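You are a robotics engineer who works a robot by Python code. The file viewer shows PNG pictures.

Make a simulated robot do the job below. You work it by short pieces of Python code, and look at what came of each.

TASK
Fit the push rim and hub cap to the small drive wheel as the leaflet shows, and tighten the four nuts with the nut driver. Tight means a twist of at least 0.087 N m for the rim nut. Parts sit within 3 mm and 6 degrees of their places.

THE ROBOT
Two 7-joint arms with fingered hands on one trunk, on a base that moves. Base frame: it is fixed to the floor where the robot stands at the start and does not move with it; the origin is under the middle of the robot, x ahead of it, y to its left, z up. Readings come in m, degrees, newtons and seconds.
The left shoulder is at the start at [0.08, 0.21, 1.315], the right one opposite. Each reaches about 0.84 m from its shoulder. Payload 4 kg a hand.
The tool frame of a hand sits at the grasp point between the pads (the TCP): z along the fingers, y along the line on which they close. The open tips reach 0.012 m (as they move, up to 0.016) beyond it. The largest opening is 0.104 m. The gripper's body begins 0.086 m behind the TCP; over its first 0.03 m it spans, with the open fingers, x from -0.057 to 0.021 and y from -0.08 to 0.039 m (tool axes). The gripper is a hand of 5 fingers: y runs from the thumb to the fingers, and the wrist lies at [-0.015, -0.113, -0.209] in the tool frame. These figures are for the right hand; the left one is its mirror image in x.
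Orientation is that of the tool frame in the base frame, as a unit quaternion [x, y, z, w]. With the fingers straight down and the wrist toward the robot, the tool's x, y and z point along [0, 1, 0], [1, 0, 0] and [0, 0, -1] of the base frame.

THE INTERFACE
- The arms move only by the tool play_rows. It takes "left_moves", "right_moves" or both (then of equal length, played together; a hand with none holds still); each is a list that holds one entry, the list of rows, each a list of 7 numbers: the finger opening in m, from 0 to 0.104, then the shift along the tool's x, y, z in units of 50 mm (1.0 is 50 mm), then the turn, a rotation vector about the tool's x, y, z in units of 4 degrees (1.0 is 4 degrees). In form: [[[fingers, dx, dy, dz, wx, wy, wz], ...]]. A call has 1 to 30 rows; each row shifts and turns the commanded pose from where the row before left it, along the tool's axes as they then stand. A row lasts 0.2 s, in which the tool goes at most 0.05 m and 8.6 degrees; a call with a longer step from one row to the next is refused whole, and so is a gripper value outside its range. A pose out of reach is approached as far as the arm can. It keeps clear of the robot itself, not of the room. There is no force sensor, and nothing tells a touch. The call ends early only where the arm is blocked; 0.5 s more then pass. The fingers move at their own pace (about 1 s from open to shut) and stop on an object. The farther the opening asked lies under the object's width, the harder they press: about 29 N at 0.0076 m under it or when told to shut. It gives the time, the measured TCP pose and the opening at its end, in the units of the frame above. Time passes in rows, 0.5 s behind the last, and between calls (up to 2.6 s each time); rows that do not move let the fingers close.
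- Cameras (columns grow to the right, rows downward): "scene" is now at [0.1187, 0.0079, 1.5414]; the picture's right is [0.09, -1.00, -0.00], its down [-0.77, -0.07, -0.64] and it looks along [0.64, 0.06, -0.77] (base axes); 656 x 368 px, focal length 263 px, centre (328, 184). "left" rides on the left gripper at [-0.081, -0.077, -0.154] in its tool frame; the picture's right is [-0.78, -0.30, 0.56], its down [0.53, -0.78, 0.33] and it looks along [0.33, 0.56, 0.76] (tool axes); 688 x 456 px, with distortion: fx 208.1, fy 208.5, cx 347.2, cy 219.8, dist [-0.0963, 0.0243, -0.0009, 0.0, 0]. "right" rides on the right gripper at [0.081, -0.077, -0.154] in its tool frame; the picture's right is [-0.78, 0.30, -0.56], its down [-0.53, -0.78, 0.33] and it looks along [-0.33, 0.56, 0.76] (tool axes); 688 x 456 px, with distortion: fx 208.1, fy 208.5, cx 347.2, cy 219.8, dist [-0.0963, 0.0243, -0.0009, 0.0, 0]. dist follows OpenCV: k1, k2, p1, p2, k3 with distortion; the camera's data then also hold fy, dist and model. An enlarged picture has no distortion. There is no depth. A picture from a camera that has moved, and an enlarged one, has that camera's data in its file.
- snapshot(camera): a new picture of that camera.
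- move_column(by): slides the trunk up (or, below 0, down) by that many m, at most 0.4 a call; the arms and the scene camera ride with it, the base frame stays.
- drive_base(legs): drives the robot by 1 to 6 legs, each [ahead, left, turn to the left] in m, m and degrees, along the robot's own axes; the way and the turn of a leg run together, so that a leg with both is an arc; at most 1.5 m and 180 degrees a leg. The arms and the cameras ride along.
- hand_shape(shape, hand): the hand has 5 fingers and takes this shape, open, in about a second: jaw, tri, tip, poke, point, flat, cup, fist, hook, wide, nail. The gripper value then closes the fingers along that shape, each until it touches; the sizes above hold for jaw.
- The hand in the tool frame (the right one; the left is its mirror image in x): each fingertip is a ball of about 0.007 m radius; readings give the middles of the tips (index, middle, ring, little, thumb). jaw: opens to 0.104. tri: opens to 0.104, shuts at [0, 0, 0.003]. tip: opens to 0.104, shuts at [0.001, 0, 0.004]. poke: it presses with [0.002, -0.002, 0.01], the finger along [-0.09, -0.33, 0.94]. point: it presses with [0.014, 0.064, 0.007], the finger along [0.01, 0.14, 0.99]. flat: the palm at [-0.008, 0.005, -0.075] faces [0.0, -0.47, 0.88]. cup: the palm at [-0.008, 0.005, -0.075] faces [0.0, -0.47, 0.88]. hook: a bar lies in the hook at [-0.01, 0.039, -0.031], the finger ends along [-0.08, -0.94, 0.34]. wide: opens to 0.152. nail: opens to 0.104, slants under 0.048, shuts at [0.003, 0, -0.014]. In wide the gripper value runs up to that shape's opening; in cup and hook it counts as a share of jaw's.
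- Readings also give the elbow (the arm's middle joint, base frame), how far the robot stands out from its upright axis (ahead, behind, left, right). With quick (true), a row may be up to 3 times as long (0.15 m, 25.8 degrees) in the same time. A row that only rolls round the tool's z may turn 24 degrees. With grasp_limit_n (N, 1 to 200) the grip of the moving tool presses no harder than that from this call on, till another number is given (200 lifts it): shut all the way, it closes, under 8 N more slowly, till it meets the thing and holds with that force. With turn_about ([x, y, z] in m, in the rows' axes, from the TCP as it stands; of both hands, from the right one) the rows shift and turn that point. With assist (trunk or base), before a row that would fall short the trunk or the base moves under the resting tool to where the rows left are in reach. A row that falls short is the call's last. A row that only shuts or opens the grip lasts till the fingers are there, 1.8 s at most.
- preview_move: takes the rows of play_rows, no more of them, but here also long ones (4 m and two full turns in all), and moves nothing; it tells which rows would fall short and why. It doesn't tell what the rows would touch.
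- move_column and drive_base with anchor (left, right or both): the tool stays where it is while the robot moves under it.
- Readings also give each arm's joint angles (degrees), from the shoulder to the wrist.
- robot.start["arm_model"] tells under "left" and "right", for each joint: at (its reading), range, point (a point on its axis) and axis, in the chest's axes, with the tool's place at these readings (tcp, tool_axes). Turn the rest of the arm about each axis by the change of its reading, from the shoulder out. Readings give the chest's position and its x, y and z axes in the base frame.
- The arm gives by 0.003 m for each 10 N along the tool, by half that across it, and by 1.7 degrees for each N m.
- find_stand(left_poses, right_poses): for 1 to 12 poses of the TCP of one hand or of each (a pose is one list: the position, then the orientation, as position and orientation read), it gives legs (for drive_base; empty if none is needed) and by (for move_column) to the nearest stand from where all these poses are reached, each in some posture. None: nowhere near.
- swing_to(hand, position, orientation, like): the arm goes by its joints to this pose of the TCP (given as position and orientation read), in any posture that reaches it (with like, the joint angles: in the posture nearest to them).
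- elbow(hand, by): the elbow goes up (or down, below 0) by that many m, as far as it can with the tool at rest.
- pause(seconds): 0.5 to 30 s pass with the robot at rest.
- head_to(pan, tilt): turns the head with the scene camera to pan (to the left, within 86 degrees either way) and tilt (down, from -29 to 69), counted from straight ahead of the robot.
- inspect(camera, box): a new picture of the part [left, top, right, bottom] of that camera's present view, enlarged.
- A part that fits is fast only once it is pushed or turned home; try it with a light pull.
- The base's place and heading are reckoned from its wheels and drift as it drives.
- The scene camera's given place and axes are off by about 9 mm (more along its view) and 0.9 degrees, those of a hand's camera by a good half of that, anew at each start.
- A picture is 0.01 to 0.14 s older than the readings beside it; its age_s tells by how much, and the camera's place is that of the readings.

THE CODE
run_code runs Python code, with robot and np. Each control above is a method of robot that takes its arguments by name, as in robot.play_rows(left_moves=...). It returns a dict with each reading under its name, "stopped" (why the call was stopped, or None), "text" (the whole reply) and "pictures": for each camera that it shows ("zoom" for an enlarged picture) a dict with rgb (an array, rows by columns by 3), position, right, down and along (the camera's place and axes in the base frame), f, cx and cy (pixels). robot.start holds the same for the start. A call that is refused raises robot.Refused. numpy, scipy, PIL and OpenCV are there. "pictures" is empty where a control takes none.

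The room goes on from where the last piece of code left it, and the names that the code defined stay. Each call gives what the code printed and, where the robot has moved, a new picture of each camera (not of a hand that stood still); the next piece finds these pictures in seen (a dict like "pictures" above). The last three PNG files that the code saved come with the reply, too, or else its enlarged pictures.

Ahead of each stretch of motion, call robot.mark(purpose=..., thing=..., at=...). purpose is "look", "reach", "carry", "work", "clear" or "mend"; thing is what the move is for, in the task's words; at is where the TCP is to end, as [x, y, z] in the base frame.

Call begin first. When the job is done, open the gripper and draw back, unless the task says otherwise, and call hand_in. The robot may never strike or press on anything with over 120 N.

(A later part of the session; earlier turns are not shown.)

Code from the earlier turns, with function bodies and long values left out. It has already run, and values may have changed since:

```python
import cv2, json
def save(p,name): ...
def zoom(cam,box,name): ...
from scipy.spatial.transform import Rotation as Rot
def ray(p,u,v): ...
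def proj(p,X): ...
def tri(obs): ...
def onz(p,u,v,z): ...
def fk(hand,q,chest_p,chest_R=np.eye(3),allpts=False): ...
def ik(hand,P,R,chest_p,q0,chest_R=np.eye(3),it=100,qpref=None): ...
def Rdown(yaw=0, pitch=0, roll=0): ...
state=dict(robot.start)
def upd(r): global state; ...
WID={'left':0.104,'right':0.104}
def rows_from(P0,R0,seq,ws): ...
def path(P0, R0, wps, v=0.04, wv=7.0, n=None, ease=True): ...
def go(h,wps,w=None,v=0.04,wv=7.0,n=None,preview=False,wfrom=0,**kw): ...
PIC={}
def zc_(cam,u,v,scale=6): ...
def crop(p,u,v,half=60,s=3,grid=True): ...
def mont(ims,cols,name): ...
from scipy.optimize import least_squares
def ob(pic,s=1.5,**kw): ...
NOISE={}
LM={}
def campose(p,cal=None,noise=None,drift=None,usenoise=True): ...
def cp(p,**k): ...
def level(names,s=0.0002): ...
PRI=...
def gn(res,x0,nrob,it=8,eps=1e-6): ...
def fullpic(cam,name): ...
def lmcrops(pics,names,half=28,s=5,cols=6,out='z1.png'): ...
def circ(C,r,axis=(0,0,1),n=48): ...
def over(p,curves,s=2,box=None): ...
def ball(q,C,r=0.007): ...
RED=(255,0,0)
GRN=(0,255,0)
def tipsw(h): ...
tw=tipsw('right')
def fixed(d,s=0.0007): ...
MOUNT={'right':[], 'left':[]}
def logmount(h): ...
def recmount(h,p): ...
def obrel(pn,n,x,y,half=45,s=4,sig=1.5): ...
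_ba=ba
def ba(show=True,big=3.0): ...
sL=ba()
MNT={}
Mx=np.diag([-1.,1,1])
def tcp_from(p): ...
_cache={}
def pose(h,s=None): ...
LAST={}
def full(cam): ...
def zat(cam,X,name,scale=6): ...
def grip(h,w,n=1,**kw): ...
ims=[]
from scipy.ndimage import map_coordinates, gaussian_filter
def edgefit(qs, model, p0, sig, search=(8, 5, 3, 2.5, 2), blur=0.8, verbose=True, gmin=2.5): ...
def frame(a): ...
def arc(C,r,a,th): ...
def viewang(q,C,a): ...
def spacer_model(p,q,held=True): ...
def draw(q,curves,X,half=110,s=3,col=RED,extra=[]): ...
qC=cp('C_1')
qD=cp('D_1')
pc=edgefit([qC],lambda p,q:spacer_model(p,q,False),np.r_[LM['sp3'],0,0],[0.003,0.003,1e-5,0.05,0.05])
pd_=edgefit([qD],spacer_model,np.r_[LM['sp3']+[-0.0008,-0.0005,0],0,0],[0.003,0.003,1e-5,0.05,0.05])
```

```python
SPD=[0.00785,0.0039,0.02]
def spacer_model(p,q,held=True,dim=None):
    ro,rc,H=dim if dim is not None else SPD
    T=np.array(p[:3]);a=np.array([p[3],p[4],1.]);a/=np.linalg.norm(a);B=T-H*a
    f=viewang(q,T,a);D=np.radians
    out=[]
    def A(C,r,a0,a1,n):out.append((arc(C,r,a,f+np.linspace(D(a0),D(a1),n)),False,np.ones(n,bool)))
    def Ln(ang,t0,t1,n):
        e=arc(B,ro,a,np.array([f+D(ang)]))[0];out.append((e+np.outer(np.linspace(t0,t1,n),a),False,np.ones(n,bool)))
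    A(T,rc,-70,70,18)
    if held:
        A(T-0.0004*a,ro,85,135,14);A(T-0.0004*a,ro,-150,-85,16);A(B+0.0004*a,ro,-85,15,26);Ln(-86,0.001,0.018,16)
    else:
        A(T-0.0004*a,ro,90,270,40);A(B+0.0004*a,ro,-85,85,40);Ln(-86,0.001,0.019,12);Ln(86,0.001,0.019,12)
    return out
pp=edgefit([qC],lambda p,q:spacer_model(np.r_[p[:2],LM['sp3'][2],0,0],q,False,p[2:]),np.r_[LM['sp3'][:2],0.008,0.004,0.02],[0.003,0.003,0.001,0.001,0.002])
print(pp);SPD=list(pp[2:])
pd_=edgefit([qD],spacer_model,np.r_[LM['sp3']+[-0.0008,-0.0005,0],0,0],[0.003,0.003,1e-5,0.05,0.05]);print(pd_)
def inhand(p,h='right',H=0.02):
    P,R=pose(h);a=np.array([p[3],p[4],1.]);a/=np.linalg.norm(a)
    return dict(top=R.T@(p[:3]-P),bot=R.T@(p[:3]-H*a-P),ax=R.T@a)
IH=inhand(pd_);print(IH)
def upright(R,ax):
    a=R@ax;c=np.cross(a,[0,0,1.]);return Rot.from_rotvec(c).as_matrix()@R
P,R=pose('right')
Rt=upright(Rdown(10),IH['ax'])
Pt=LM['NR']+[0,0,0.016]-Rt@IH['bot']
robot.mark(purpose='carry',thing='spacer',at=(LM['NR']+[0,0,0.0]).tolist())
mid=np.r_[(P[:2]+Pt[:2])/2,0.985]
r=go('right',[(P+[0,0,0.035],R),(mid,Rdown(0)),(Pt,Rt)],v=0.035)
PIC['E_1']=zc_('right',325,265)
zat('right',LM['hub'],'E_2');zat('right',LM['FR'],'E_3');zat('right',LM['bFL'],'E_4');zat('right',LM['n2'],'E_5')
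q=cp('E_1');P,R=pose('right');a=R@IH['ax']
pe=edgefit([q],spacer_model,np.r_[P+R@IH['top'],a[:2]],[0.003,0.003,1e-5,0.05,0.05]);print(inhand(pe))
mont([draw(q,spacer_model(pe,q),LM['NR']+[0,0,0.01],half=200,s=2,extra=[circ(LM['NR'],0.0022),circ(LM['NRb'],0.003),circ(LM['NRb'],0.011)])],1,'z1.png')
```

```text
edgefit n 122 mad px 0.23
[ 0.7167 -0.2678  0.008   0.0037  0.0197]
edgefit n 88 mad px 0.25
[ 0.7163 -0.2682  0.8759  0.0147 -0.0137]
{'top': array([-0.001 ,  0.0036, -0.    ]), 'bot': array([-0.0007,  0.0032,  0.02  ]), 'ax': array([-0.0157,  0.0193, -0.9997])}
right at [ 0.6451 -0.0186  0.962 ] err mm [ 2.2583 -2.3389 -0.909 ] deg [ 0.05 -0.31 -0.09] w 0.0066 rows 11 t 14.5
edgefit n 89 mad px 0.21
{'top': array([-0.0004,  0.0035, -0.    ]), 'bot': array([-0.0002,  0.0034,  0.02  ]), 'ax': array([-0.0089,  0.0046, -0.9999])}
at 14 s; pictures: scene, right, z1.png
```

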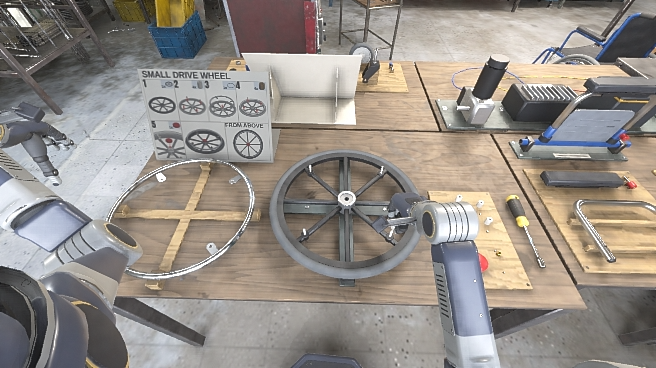

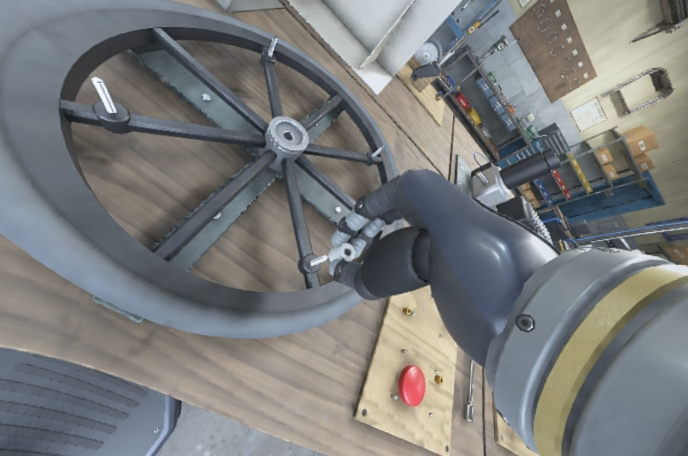

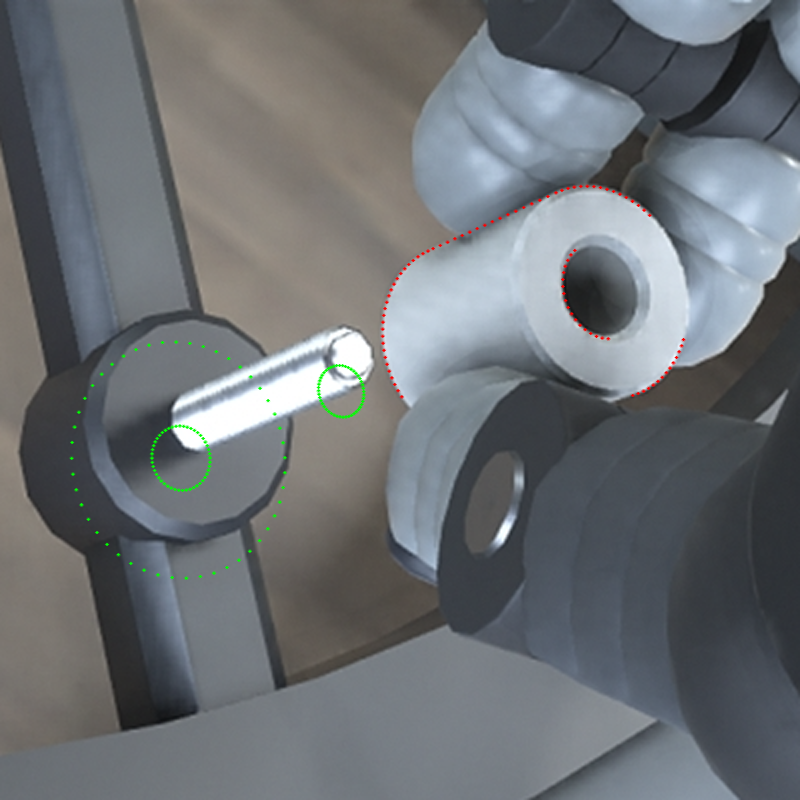

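```python
print(pose('right')[0],state['right_position'],state['chest position'])
zat('right',LM['FL'],'E_6');zat('right',LM['NL'],'E_7');zat('right',LM['bNL'],'E_8');zat('right',LM['n3'],'E_9');zat('right',LM['bNR'],'E_10')
def lmc(items,half=45,s=4,cols=4,out='z1.png'):
    ims=[]
    for pn,n in items:
        q=cp(pn);uv=np.round(proj(q,LM[n])).astype(int)
        c=crop(q,uv[0],uv[1],half,s,False);m=int((half+0.5)*s)
        cv2.drawMarker(c,(m,m),(255,0,0),cv2.MARKER_CROSS,9,1);cv2.putText(c,f'{pn} {n}',(3,14),0,0.5,(0,255,0),1);ims.append(c)
    mont(ims,cols,out)
    global LASTC;LASTC=dict(items=items,half=half,s=s,cols=cols)
def clicks(xy,sig=1.5):
    c=LASTC;W=2*c['half']*c['s']
    for k,((pn,n),v) in enumerate(zip(c['items'],xy)):
        if v is None:continue
        obrel(pn,n,v[0]-W*(k%c['cols']),v[1]-W*(k//c['cols']),c['half'],c['s'],v[2] if len(v)>2 else sig)
lmc([('E_1','NR'),('E_1','NRb'),('E_2','hub'),('E_2','hubt'),('E_3','FR'),('E_6','FL'),('E_7','NL'),('E_5','n2'),('E_8','bNL'),('E_9','n3'),('E_10','bNR')],half=60,s=3)
mont([PIC['E_2']['rgb'],PIC['E_7']['rgb'],PIC['E_3']['rgb'],PIC['E_6']['rgb']],2,'z2.png')
```

```text
[ 0.6451 -0.0186  0.962 ] [0.6437, -0.0187, 0.9617] [0.1929, 0.1196, 1.3138]
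at 14 s; pictures: z1.png, z2.png
```

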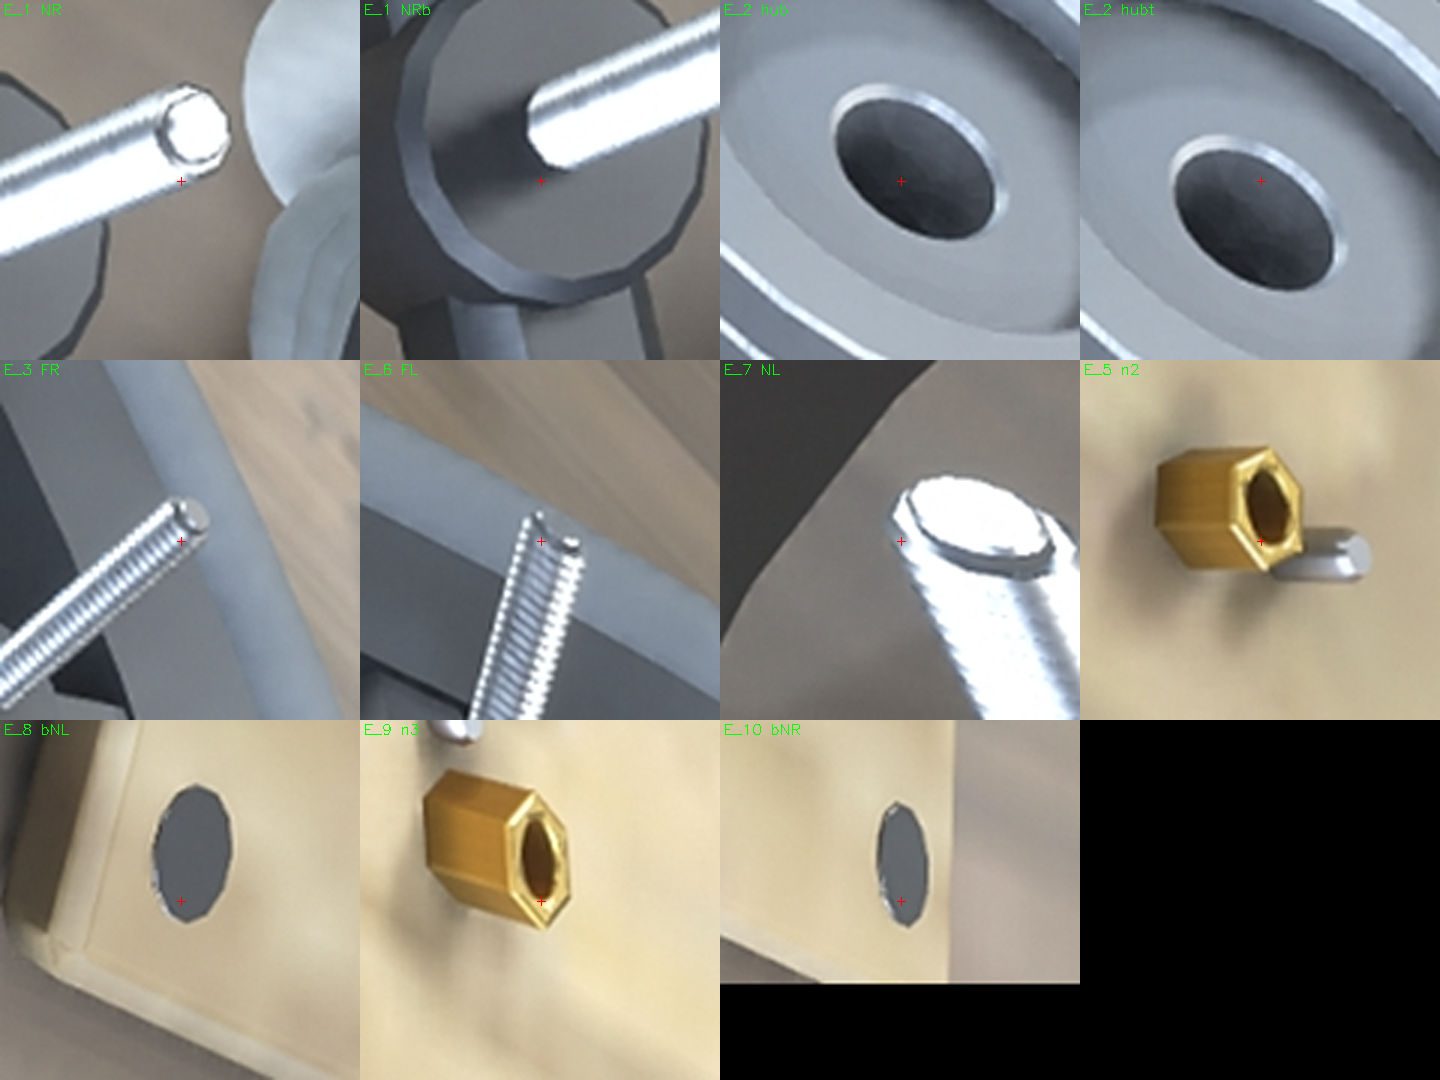

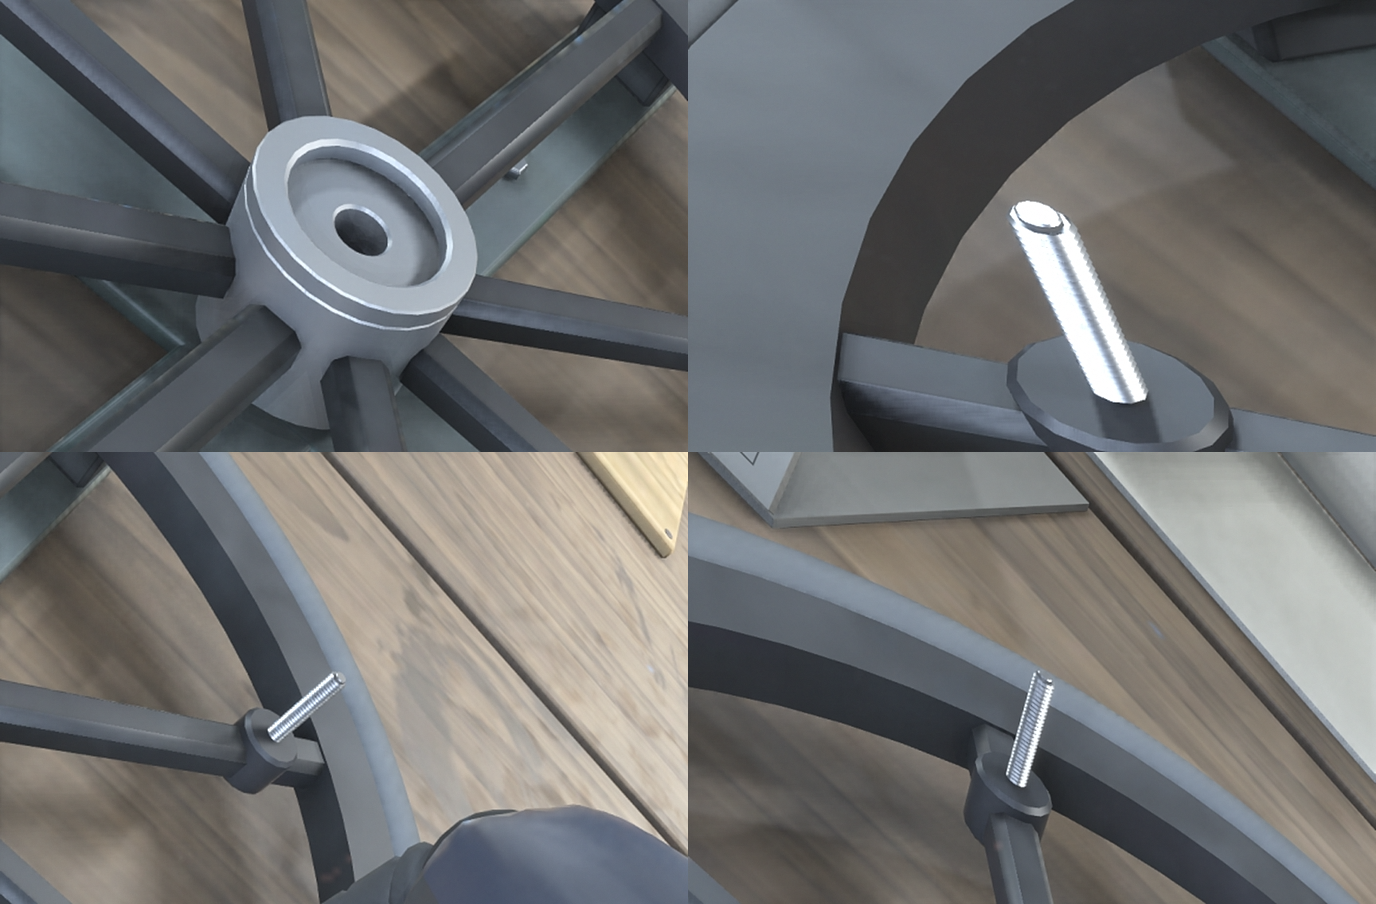

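```python
clicks([(198,125),(567,123,2.5),(920,161),None,(195,514),(556,526,2.5),(977,516),(1269,508),(193,853),(541,858),(903,864)])
ob('E_2',s=2,hubt=(365,211))
sL=ba()
for n in ['FL','FR','NL','NR','sp1','sp2','sp3','sp4','bFL','tRi','tRm']:print(n,LM[n],(sL[n]*1000).round(1))
print(tw[:2])
P_all=list(PRI);PRI[:]=P_all[:6]
sL=ba()
for n in ['FL','FR','NL','NR','sp1','sp2','sp3','sp4','bFL','tRi','tRm']:print(n,LM[n],(sL[n]*1000).round(1))
for k in NOISE:print(k,(NOISE[k][:3]*1000).round(2),np.degrees(NOISE[k][3:]).round(3))
```

```text
chi2 253.9 dof 232
scene [-4.36 21.32 -5.95] [0.204 0.931 0.303] +- [1.2 1.5 0.7] [0.11 0.07 0.05]
left [-1.41  0.55 -2.05] [-0.336 -0.175 -0.148] +- [1.2 0.9 1.6] [0.13 0.18 0.09]
right [-0.43  5.44  3.34] [0.421 0.051 0.401] +- [0.5 0.5 1. ] [0.05 0.04 0.06]
drift [-0.0011  0.001   0.0001]
  big A_NL NL [ 7.7 -0.4]
  big A_NR NR [-0.6 -4.7]
  big A_board sp1 [-0.3 -4.7]
  big A_board n1 [-0.1 -3.6]
  big A_board2 bNL [ 1.  -6.4]
  big A_board2 bNR [-0.1 -6.7]
  big B_1 n1 [-1.6  3.2]
  big C_1 sp3 [ 0.4 -3.8]
  big E_1 NRb [-1.8  6.2]
  big E_7 NL [-3.1 -0.1]
  big E_9 n3 [0.9 3.9]
FL [0.8603 0.2288 0.9331] [1.3 0.8 1.2]
FR [ 0.8733 -0.      0.9331] [1.2 0.7 1.1]
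NL [0.6315 0.214  0.933 ] [0.8 0.7 1.1]
NR [ 0.6445 -0.0126  0.933 ] [0.8 0.5 1.1]
sp1 [ 0.8169 -0.2457  0.8802] [0.9 0.6 1.2]
sp2 [ 0.801  -0.3069  0.8802] [1.1 0.9 1.2]
sp3 [ 0.7143 -0.2638  0.8802] [0.7 0.6 1.2]
sp4 [ 0.7402 -0.3144  0.8802] [0.7 0.7 1.2]
bFL [ 0.8423 -0.1677  0.8596] [1.  0.6 1.1]
tRi [ 0.7428 -0.2553  0.9516] [0.5 0.5 0.6]
tRm [ 0.7402 -0.2721  0.9511] [0.5 0.6 0.6]
[[ 0.7423 -0.2554  0.9514]
 [ 0.7396 -0.2729  0.9513]]
chi2 181.8 dof 220
scene [ -9.51  17.   -11.28] [ 0.129  0.659 -0.033] +- [1.7 2.2 2.1] [0.11 0.1  0.1 ]
left [-10.18   5.14  -3.35] [-0.496 -0.381 -0.568] +- [2.2 2.2 2.5] [0.15 0.19 0.15]
right [-2.98 -0.64 -0.84] [ 0.646 -0.046  0.043] +- [2.  1.1 2.1] [0.06 0.05 0.11]
drift [-0.001  -0.0011 -0.0001]
  big A_NR NR [-0.9 -3.2]
  big A_board sp1 [ 0.6 -3.8]
  big A_board2 bNL [ 1.4 -3.8]
  big A_board2 bNR [ 0.8 -3.9]
  big B_6 bNR [0.7 3.1]
  big C_1 sp3 [ 0.1 -3.3]
  big E_1 NRb [-1.3  4.6]
  big E_9 n3 [1.  3.2]
FL [0.8611 0.2384 0.9357] [1.5 2.  2.6]
FR [0.8762 0.0087 0.9357] [1.4 1.9 2.6]
NL [0.6312 0.222  0.9356] [1.2 1.6 2.6]
NR [ 0.6461 -0.0057  0.9356] [0.9 1.5 2.6]
sp1 [ 0.8209 -0.2386  0.8833] [1.1 1.7 2.7]
sp2 [ 0.8054 -0.3002  0.8833] [1.3 1.8 2.7]
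sp3 [ 0.718  -0.2577  0.8832] [0.9 1.5 2.7]
sp4 [ 0.7444 -0.3083  0.8832] [1.  1.6 2.7]
bFL [ 0.8461 -0.1601  0.8623] [1.2 1.8 2.7]
tRi [ 0.7437 -0.2461  0.9597] [3.3 3.3 5.6]
tRm [ 0.7415 -0.2628  0.9588] [3.2 3.6 5.6]
('left', 0) [-0.  0. -0.] [0. 0. 0.]
('left', 3.1) [ 0. -0.  0.] [-0. -0. -0.]
('right', 0) [-0.01 -0.01 -0.01] [-0.     0.001 -0.001]
('right', 5.4) [0.09 0.03 0.03] [ 0.002 -0.007  0.002]
('scene', 0) [0.01 0.01 0.01] [ 0.001 -0.002  0.001]
('scene', 3.1) [-0.  0. -0.] [-0.  0.  0.]
('scene', 5.4) [ 0.    0.01 -0.  ] [ 0.001 -0.     0.001]
('right', 8.3) [-0.09  0.   -0.01] [-0.     0.005 -0.001]
('scene', 8.3) [-0.01 -0.01  0.  ] [-0.002  0.001 -0.002]
('left', 8.3) [-0.  0.  0.] [0. 0. 0.]
('right', 10.5) [ 0.06 -0.    0.  ] [ 0.    -0.002  0.   ]
('scene', 10.5) [-0. -0. -0.] [-0.     0.001 -0.   ]
('right', 14.5) [-0.05 -0.02 -0.01] [-0.001  0.003 -0.001]
at 14 s; pictures: none, as the robot has not moved
```

```python
def show_(sL):
    for n in ['NR','sp3','tRi']:print('   ',n,LM[n],(sL[n]*1000).round(1))
for pr in (P_all[:6],P_all):
    PRI[:]=pr
    for sp,sr in [(0.0005,0.005),(0.0001,0.1),(0.0006,0.1)]:
        print('--- fingertips',len(pr)>6,sp,sr)
        sL=_ba(True,sp=sp,sr=sr);show_(sL)
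        for k in NOISE:
            if k[0]=='right':print('   ',k,(NOISE[k][:3]*1000).round(2),np.degrees(NOISE[k][3:]).round(3))
# focal scale test
PRI[:]=P_all
f0={n:(p['f'],p.get('fy')) for n,p in PIC.items()}
import io,contextlib
for cam in ['right','scene']:
  for sc in [0.99,0.995,1.0,1.005,1.01]:
    for n,p in PIC.items():
        if p['cam']==cam:p['f']=f0[n][0]*sc
    b=io.StringIO()
    with contextlib.redirect_stdout(b):_ba(True,sp=0.00006,sr=0.006)
    print(cam,sc,b.getvalue().split('\n')[0])
  for n,p in PIC.items():p['f']=f0[n][0]
```

```text
--- fingertips False 0.0005 0.005
chi2 81.5 dof 220
scene [-4.43 14.72 -8.38] [-0.109  0.784  0.18 ] +- [2.3 2.6 2.3] [0.13 0.12 0.12]
left [-5.62  0.25 -2.63] [-0.489 -0.053 -0.211] +- [2.6 2.6 2.6] [0.16 0.2  0.17]
right [0.79 1.63 2.94] [ 0.303 -0.097  0.102] +- [2.2 1.9 2.3] [0.1  0.1  0.13]
drift [-0.0002 -0.0008  0.0011]
    NR [ 0.647  -0.0118  0.9333] [1.9 2.1 2.8]
    sp3 [ 0.7163 -0.2625  0.8829] [2.  2.1 2.9]
    tRi [ 0.7406 -0.2501  0.9609] [3.9 3.6 5.9]
    ('right', 0) [ 0.   -0.23 -0.01] [-0.  0. -0.]
    ('right', 5.4) [1.4  0.33 0.14] [ 0.    -0.001  0.001]
    ('right', 8.3) [-0.75  0.2   0.01] [-0.     0.001 -0.   ]
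    ('right', 10.5) [ 0.35 -0.07 -0.24] [ 0. -0. -0.]
    ('right', 14.5) [-0.93 -0.37  0.04] [ 0.     0.001 -0.   ]
--- fingertips False 0.0001 0.1
chi2 80.6 dof 220
scene [-7.16 14.97 -8.95] [-0.052  0.824  0.246] +- [2.1 2.5 2.3] [0.14 0.13 0.13]
left [-7.27  0.87 -2.04] [-0.357 -0.069 -0.14 ] +- [2.4 2.6 2.6] [0.19 0.21 0.19]
right [-0.77  0.35  2.65] [ 0.209 -0.05   0.189] +- [2.2 1.4 2.3] [0.11 0.1  0.14]
drift [-0.0006 -0.0006  0.0017]
    NR [ 0.6478 -0.0098  0.9323] [1.4 1.9 2.8]
    sp3 [ 0.7167 -0.2612  0.8822] [1.4 2.  2.8]
    tRi [ 0.7421 -0.2494  0.9591] [3.4 3.5 5.7]
    ('right', 0) [ 0.   -0.01  0.  ] [-0.049 -0.012 -0.005]
    ('right', 5.4) [ 0.06  0.02 -0.02] [ 0.047 -0.237  0.062]
    ('right', 8.3) [-0.03  0.02  0.03] [ 0.012  0.154 -0.041]
    ('right', 10.5) [ 0.02 -0.02 -0.04] [ 0.012  0.003 -0.05 ]
    ('right', 14.5) [-0.05 -0.02  0.02] [0.004 0.081 0.034]
--- fingertips False 0.0006 0.1
chi2 64.8 dof 220
scene [-4.74 14.63 -7.8 ] [-0.122  0.845  0.252] +- [2.5 2.7 2.4] [0.15 0.15 0.15]
left [-4.95 -0.23 -2.34] [-0.399  0.006 -0.134] +- [2.7 2.7 2.7] [0.19 0.22 0.2 ]
right [0.98 1.7  3.33] [ 0.187 -0.096  0.153] +- [2.3 2.1 2.5] [0.12 0.13 0.15]
drift [-0.0003 -0.0006  0.0016]
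    NR [ 0.647  -0.0122  0.933 ] [2.2 2.2 2.9]
    sp3 [ 0.716  -0.2631  0.8825] [2.3 2.3 3. ]
    tRi [ 0.7411 -0.2511  0.9596] [4.  3.7 5.9]
    ('right', 0) [ 0.1  -0.18  0.06] [-0.037 -0.003 -0.003]
    ('right', 5.4) [ 0.88  0.32 -0.11] [ 0.003 -0.124  0.048]
    ('right', 8.3) [-0.4   0.28  0.1 ] [-0.014  0.082 -0.035]
    ('right', 10.5) [ 0.22 -0.11 -0.31] [ 0.02  -0.015 -0.032]
    ('right', 14.5) [-0.69 -0.47  0.2 ] [0.043 0.06  0.025]
--- fingertips True 0.0005 0.005
chi2 88.7 dof 232
scene [-2.95 18.09 -5.91] [-0.088  0.872  0.273] +- [1.7 1.7 0.9] [0.13 0.1  0.05]
left [-1.98  0.25 -1.5 ] [-0.466  0.03  -0.082] +- [1.3 1.  1.8] [0.14 0.19 0.11]
right [0.38 4.88 5.17] [ 0.224 -0.082  0.191] +- [0.7 0.6 1.5] [0.08 0.09 0.08]
drift [-0.0002 -0.0004  0.0012]
    NR [ 0.6455 -0.014   0.9305] [1.  0.7 1.6]
    sp3 [ 0.7142 -0.2646  0.8801] [1.  0.9 1.7]
    tRi [ 0.7424 -0.2557  0.9516] [0.6 0.5 0.6]
    ('right', 0) [ 0.02 -0.2  -0.01] [-0.  0. -0.]
    ('right', 5.4) [ 1.55  0.35 -0.03] [ 0.    -0.001  0.001]
    ('right', 8.3) [-0.75  0.01  0.04] [-0.     0.001 -0.   ]
    ('right', 10.5) [ 0.3  -0.21 -0.18] [ 0. -0. -0.]
    ('right', 14.5) [-1.17 -0.16  0.06] [ 0.     0.001 -0.   ]
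--- fingertips True 0.0001 0.1
chi2 93.6 dof 232
scene [-5.19 18.74 -6.31] [-0.005  0.984  0.355] +- [1.6 1.8 0.8] [0.14 0.1  0.08]
left [-2.28  0.68 -1.19] [-0.276  0.034 -0.041] +- [1.3 1.1 1.8] [0.17 0.2  0.14]
right [-0.32  4.29  5.22] [0.095 0.045 0.316] +- [0.6 0.6 1.3] [0.09 0.09 0.1 ]
drift [-0.0005  0.0006  0.0011]
    NR [ 0.6465 -0.0136  0.9293] [0.9 0.7 1.5]
    sp3 [ 0.7144 -0.2646  0.8796] [0.8 0.8 1.4]
    tRi [ 0.7426 -0.2555  0.9516] [0.5 0.5 0.6]
    ('right', 0) [ 0. -0.  0.] [-0.026  0.001  0.014]
    ('right', 5.4) [ 0.08  0.02 -0.06] [ 0.073 -0.249  0.053]
    ('right', 8.3) [-0.03 -0.    0.03] [-0.035  0.138 -0.047]
    ('right', 10.5) [ 0.03 -0.04 -0.03] [-0.052 -0.023 -0.072]
    ('right', 14.5) [-0.09  0.01  0.05] [0.044 0.148 0.039]
--- fingertips True 0.0006 0.1
chi2 69.9 dof 232
scene [-3.74 17.72 -6.16] [-0.112  0.906  0.307] +- [2.  1.9 1. ] [0.15 0.12 0.09]
left [-2.1   0.54 -1.63] [-0.396  0.062 -0.058] +- [1.4 1.2 2. ] [0.18 0.21 0.15]
right [0.36 4.59 4.81] [ 0.127 -0.088  0.202] +- [0.8 0.7 1.7] [0.1  0.12 0.11]
drift [-0.0002 -0.0003  0.0016]
    NR [ 0.6453 -0.0138  0.9306] [1.1 0.8 1.9]
    sp3 [ 0.7139 -0.2646  0.8801] [1.1 1.1 1.9]
    tRi [ 0.7424 -0.2557  0.9516] [0.6 0.6 0.6]
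    ('right', 0) [ 0.11 -0.13  0.05] [-0.027 -0.006  0.005]
    ('right', 5.4) [ 0.97  0.34 -0.25] [ 0.006 -0.127  0.045]
    ('right', 8.3) [-0.38  0.09  0.11] [-0.027  0.087 -0.036]
    ('right', 10.5) [ 0.17 -0.27 -0.28] [ 0.009 -0.016 -0.04 ]
    ('right', 14.5) [-0.9  -0.25  0.23] [0.053 0.07  0.025]
right 0.99 chi2 384.9 dof 232
right 0.995 chi2 307.7 dof 232
right 1.0 chi2 253.9 dof 232
right 1.005 chi2 221.9 dof 232
right 1.01 chi2 209.6 dof 232
scene 0.99 chi2 258.0 dof 232
scene 0.995 chi2 254.7 dof 232
scene 1.0 chi2 253.9 dof 232
scene 1.005 chi2 255.4 dof 232
scene 1.01 chi2 259.3 dof 232
at 14 s; pictures: none, as the robot has not moved
```

```python
def square(L,cal):
    c=(L['FL']+L['FR']+L['NL']+L['NR'])/4;v=(L['FL']-c)[:2];Q=np.array([[0,-1],[1,0]])
    r=[(L['NL']-c)[:2]-Q@v,(L['NR']-c)[:2]+v,(L['FR']-c)[:2]+Q@v,(L['hub']-c)[:2],(L['hubt']-c)[:2]]
    r+=[(L[n]-L[n+'b'])[:2] for n in['FL','FR','NL','NR']]
    return np.concatenate(r)/0.0002
PRI[:]=P_all+[square]
def ba(show=True,big=3.0):return _ba(show,sp=0.0006,sr=0.08,big=big)
ba()
def tpose(h,pic=None):
    # tool pose corrected by the landmark fit of that stop
    p=PIC[pic] if pic else full(h)
    P,R=tcp_from(p);nz=NOISE.get((h,p['t']))
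    if nz is None:return P,R
    Rn=Rot.from_rotvec(nz[3:]).as_matrix();C=campose(p,usenoise=False)[0]
    return C+nz[:3]+Rn@(P-C),Rn@R
def inhand(p,pic,H=0.02):
    P,R=tpose(PIC[pic]['cam'],pic);a=np.array([p[3],p[4],1.]);a/=np.linalg.norm(a)
    return dict(top=R.T@(p[:3]-P),bot=R.T@(p[:3]-H*a-P),ax=R.T@a)
NOISE[('right',11.8)]=NOISE[('right',10.5)].copy()
qD=cp('D_1')
pd_=edgefit([qD],spacer_model,np.r_[LM['sp3']+[-0.0005,-0.0005,0],0,0],[0.003,0.003,1e-5,0.05,0.05]);IH=inhand(pd_,'D_1');print(IH)
q=cp('E_1');P,R=tpose('right','E_1');a=R@IH['ax']
pe=edgefit([q],spacer_model,np.r_[P+R@IH['top'],a[:2]],[0.003,0.003,1e-5,0.05,0.05]);IH=inhand(pe,'E_1');print(IH)
B=P+R@IH['bot'];print('bottom',B,'stud',LM['NR'],'d mm',(LM['NR']-B)*1000,'axis',R@IH['ax'],'side',np.linalg.norm(LM['NR']-LM['NL']),'h',LM['NR']-LM['NRb'])
zat('scene',LM['NR'],'Es_1');qs=cp('Es_1')
mont([draw(q,spacer_model(pe,q),LM['NR']+[0,0,0.01],half=180,s=2,extra=[circ(LM['NR'],0.0022),circ(LM['NRb'],0.003),circ(LM['NRb'],0.011)]),
 draw(qs,spacer_model(pe,qs,False),LM['NR'],half=120,s=3,extra=[circ(LM['NR'],0.0022),circ(LM['NRb'],0.003),circ(LM['NRb'],0.011)])],2,'z1.png')
zat('scene',np.array([0.74,-0.42,0.86]),'Es_drv',4);save(PIC['Es_drv'],'z2.png')
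```

```text
chi2 92.2 dof 250
scene [-3.09 16.85 -6.15] [-0.189  0.868  0.298] +- [2.  1.8 1. ] [0.13 0.11 0.08]
left [-2.26  0.27 -1.57] [-0.468  0.084 -0.033] +- [1.3 1.1 1.9] [0.17 0.2  0.14]
right [0.82 4.58 5.27] [ 0.108 -0.178  0.17 ] +- [0.7 0.7 1.6] [0.09 0.1  0.1 ]
drift [-0.     -0.0006  0.0017]
  big E_2 hubt [4.9 1.4]
edgefit n 88 mad px 0.23
{'top': array([ 0.0017,  0.0004, -0.0043]), 'bot': array([0.0018, 0.0001, 0.0157]), 'ax': array([-0.0045,  0.0174, -0.9998])}
edgefit n 89 mad px 0.26
{'top': array([ 0.0023,  0.0003, -0.0043]), 'bot': array([0.0023, 0.0003, 0.0157]), 'ax': array([ 0.0002,  0.0028, -1.    ])}
bottom [ 0.6442 -0.0166  0.9463] stud [ 0.6455 -0.0141  0.9302] d mm [  1.2896   2.4329 -16.0991] axis [-0.0233  0.0112  0.9997] side 0.22904502059676074 h [0.     0.     0.0303]
at 14 s; pictures: z1.png, z2.png
```

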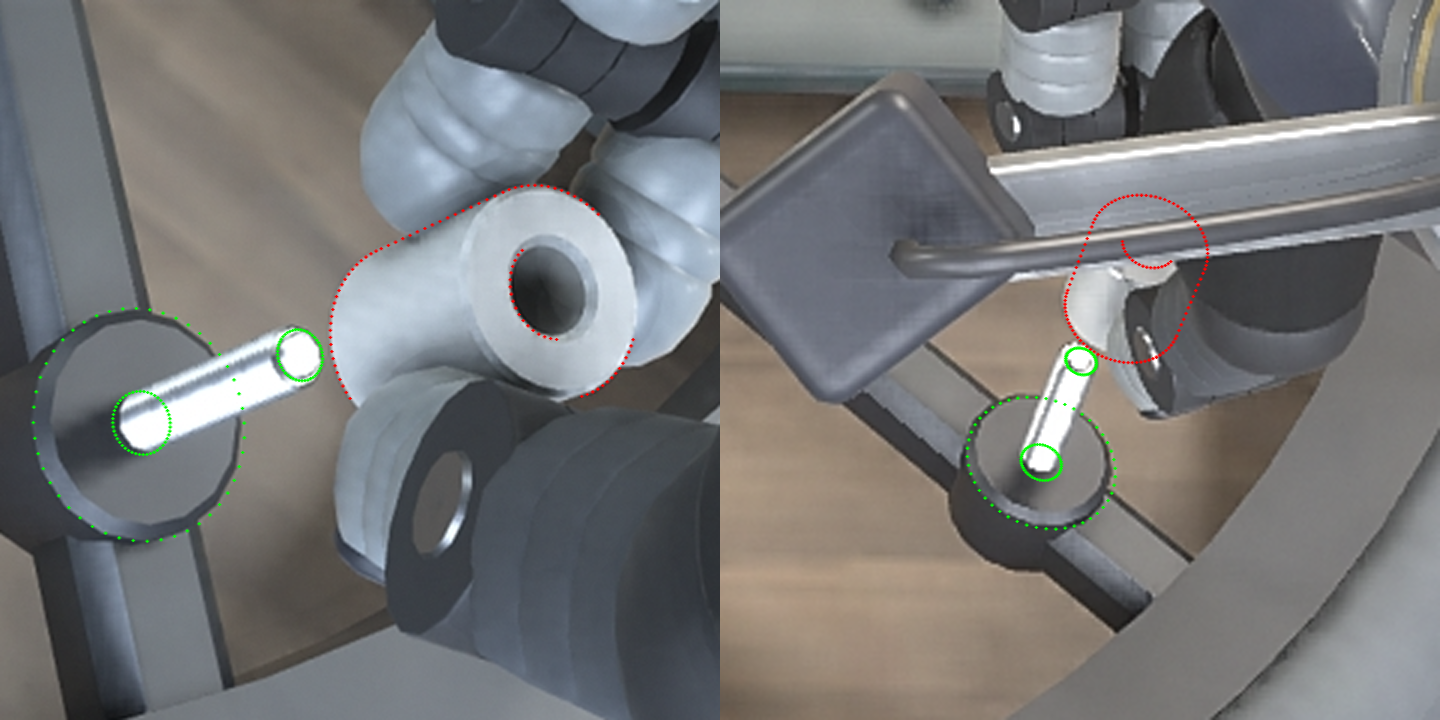

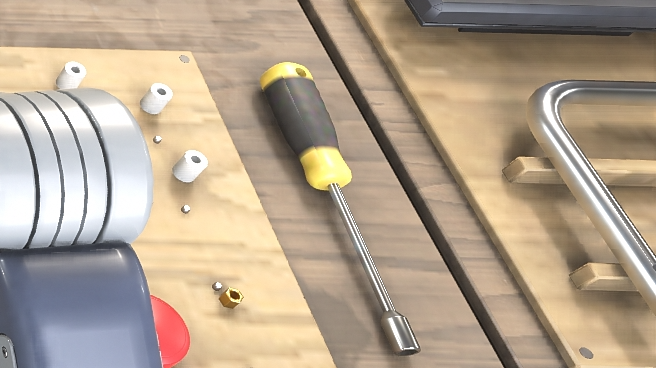

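```python
_pose=pose
def pose(h,s=None):
    if s is not None:return _pose(h,s)
    return tpose(h)
P,R=pose('right')
Rt=upright(R,IH['ax']);Pt=LM['NR']+[0,0,0.003]-Rt@IH['bot']
r=go('right',[(Pt,Rt)],n=3)
PIC['F_1']=zc_('right',325,265);zat('scene',LM['NR'],'Fs_1')
NOISE[('right',state['t'])]=NOISE[('right',14.5)].copy();NOISE[('scene',state['t'])]=np.zeros(6)
q=cp('F_1');P,R=tpose('right','F_1');a=R@IH['ax']
pe=edgefit([q],spacer_model,np.r_[P+R@IH['top'],a[:2]],[0.003,0.003,1e-5,0.05,0.05]);IH=inhand(pe,'F_1');print(IH)
B=P+R@IH['bot'];print('d mm',(LM['NR']-B)*1000,'axis',R@IH['ax'])
qs=cp('Fs_1')
mont([draw(q,spacer_model(pe,q),LM['NR']+[0,0,0.0],half=180,s=2,extra=[circ(LM['NR'],0.0022),circ(LM['NRb'],0.003),circ(LM['NRb'],0.011)]),
 draw(qs,spacer_model(pe,qs,False),LM['NR'],half=90,s=4,extra=[circ(LM['NR'],0.0022),circ(LM['NRb'],0.003),circ(LM['NRb'],0.011)])],2,'z1.png')
```

```text
right at [ 0.6434 -0.0143  0.9473] err mm [-2.1978  2.087  -1.6295] deg [-0.31  0.17 -0.04] w 0.0078 rows 3 t 15.7
edgefit n 88 mad px 0.29
{'top': array([ 0.0014,  0.0003, -0.0043]), 'bot': array([0.0016, 0.0002, 0.0157]), 'ax': array([-0.0099,  0.0058, -0.9999])}
d mm [ 3.3574 -1.2296 -1.4605] axis [ 0.0088 -0.0048  1.    ]
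at 16 s; pictures: scene, right, z1.png
```

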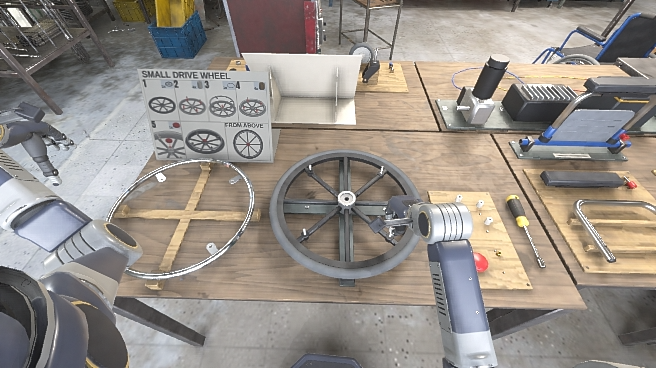

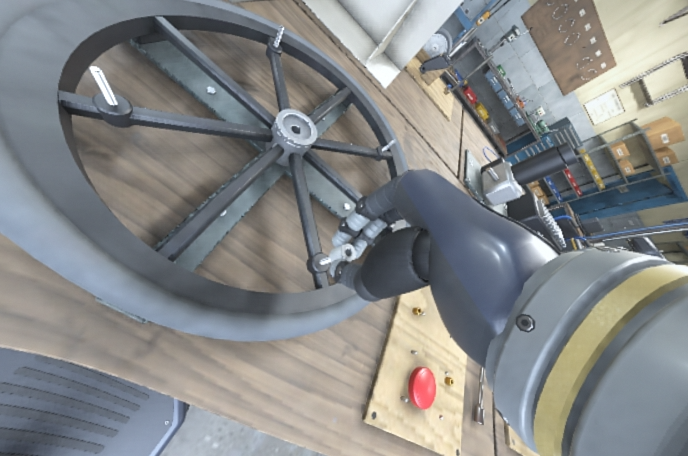

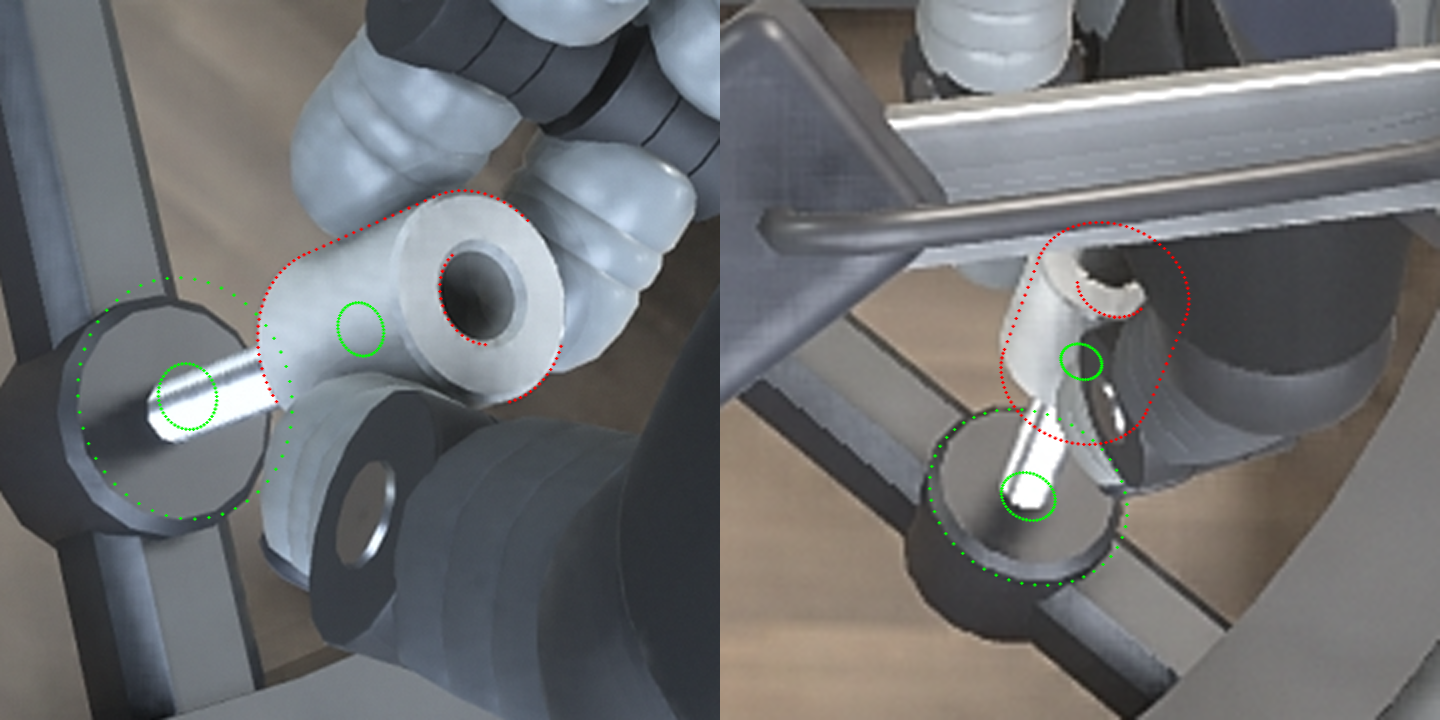

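```python
D=np.radians
ST=['FL','NL','NR','FR']
c=np.mean([LM[n] for n in ST],0)
WM=dict(cx=c[0],cy=c[1],phi=float(np.arctan2(*(LM['FL']-c)[1::-1])),rs=float(np.linalg.norm((LM['FL']-c)[:2])),zs=c[2],zb=LM['NRb'][2],rb=0.011,chb=0.001,rstud=0.0028,rtop=0.0021,
 zh=LM['hubt'][2],rho=0.0225,rhi=0.0158,zhole=LM['hub'][2],rhole=0.0058,rrim=0.181,zrim=0.902)
def studxy(W,k):
    a=W['phi']+k*np.pi/2;return np.array([W['cx']+W['rs']*np.cos(a),W['cy']+W['rs']*np.sin(a)])
Z=np.array([0,0,1.])
def wheel_model(W,q,parts=('boss','stud','hub'),skip=()):
    out=[]
    def A(C,r,a0,a1,n):
        f=viewang(q,C,Z);out.append((arc(C,r,Z,f+np.linspace(D(a0),D(a1),n)),False,np.ones(n,bool)))
    for k in range(4):
        if ST[k] in skip:continue
        xy=studxy(W,k);Cb=np.r_[xy,W['zb']];Cs=np.r_[xy,W['zs']]
        if 'boss' in parts:
            A(Cb,W['rb']-W['chb'],-120,120,40);A(Cb-[0,0,W['chb']],W['rb'],-120,120,40)
        if 'stud' in parts:
            f=viewang(q,Cb,Z)
            for s in(-1,1):
                e=arc(Cb,W['rstud'],Z,np.array([f+s*D(89)]))[0];out.append((e+np.outer(np.linspace(0.001,W['zs']-W['zb']-0.0015,14),Z),False,np.ones(14,bool)))
            A(Cb,W['rstud'],-80,80,10);A(Cs,W['rtop'],-70,70,8)
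    if 'hub' in parts:
        C=np.array([W['cx'],W['cy'],W['zh']])
        A(C,W['rho'],-180,175,60);A(C,W['rhi'],-180,175,50);A(np.r_[C[:2],W['zhole']],W['rhole'],-80,80,14)
    return out
def drawfull(q,curves,s=1,col=RED):
    im=cv2.resize(q['rgb'],None,fx=s,fy=s,interpolation=cv2.INTER_CUBIC).copy()
    for c in curves:
        pts=c[0] if isinstance(c,tuple) else c
        for w in (proj(q,np.atleast_2d(pts))+0.5)*s-0.5:
            if -5<w[0]<im.shape[1]+5 and -5<w[1]<im.shape[0]+5:cv2.circle(im,tuple(np.round(w*16).astype(int).tolist()),14,col,-1,cv2.LINE_AA,4)
    return im
keys=list(WM);sg=dict(cx=.001,cy=.001,phi=.005,rs=.001,zs=.001,zb=.001,rb=.001,chb=.0005,rstud=.0005,rtop=.0005,zh=.001,rho=.002,rhi=.002,zhole=.001,rhole=.001,rrim=1e-6,zrim=1e-6)
qs_=[cp(n) for n in ['A_NL','A_FL','A_FR','A_NR','A_hub','E_1','E_2','E_3','E_6','E_7','B_3','As_top','As_bot']]
mont([draw(q,wheel_model(WM,q),X,half=130,s=3) for q,X in [(cp('E_2'),LM['hubt']),(cp('A_hub'),LM['hubt']),(cp('E_1'),LM['NRb']),(cp('A_NL'),LM['NLb'])]],2,'z1.png')
```

```text
at 16 s; pictures: z1.png
```

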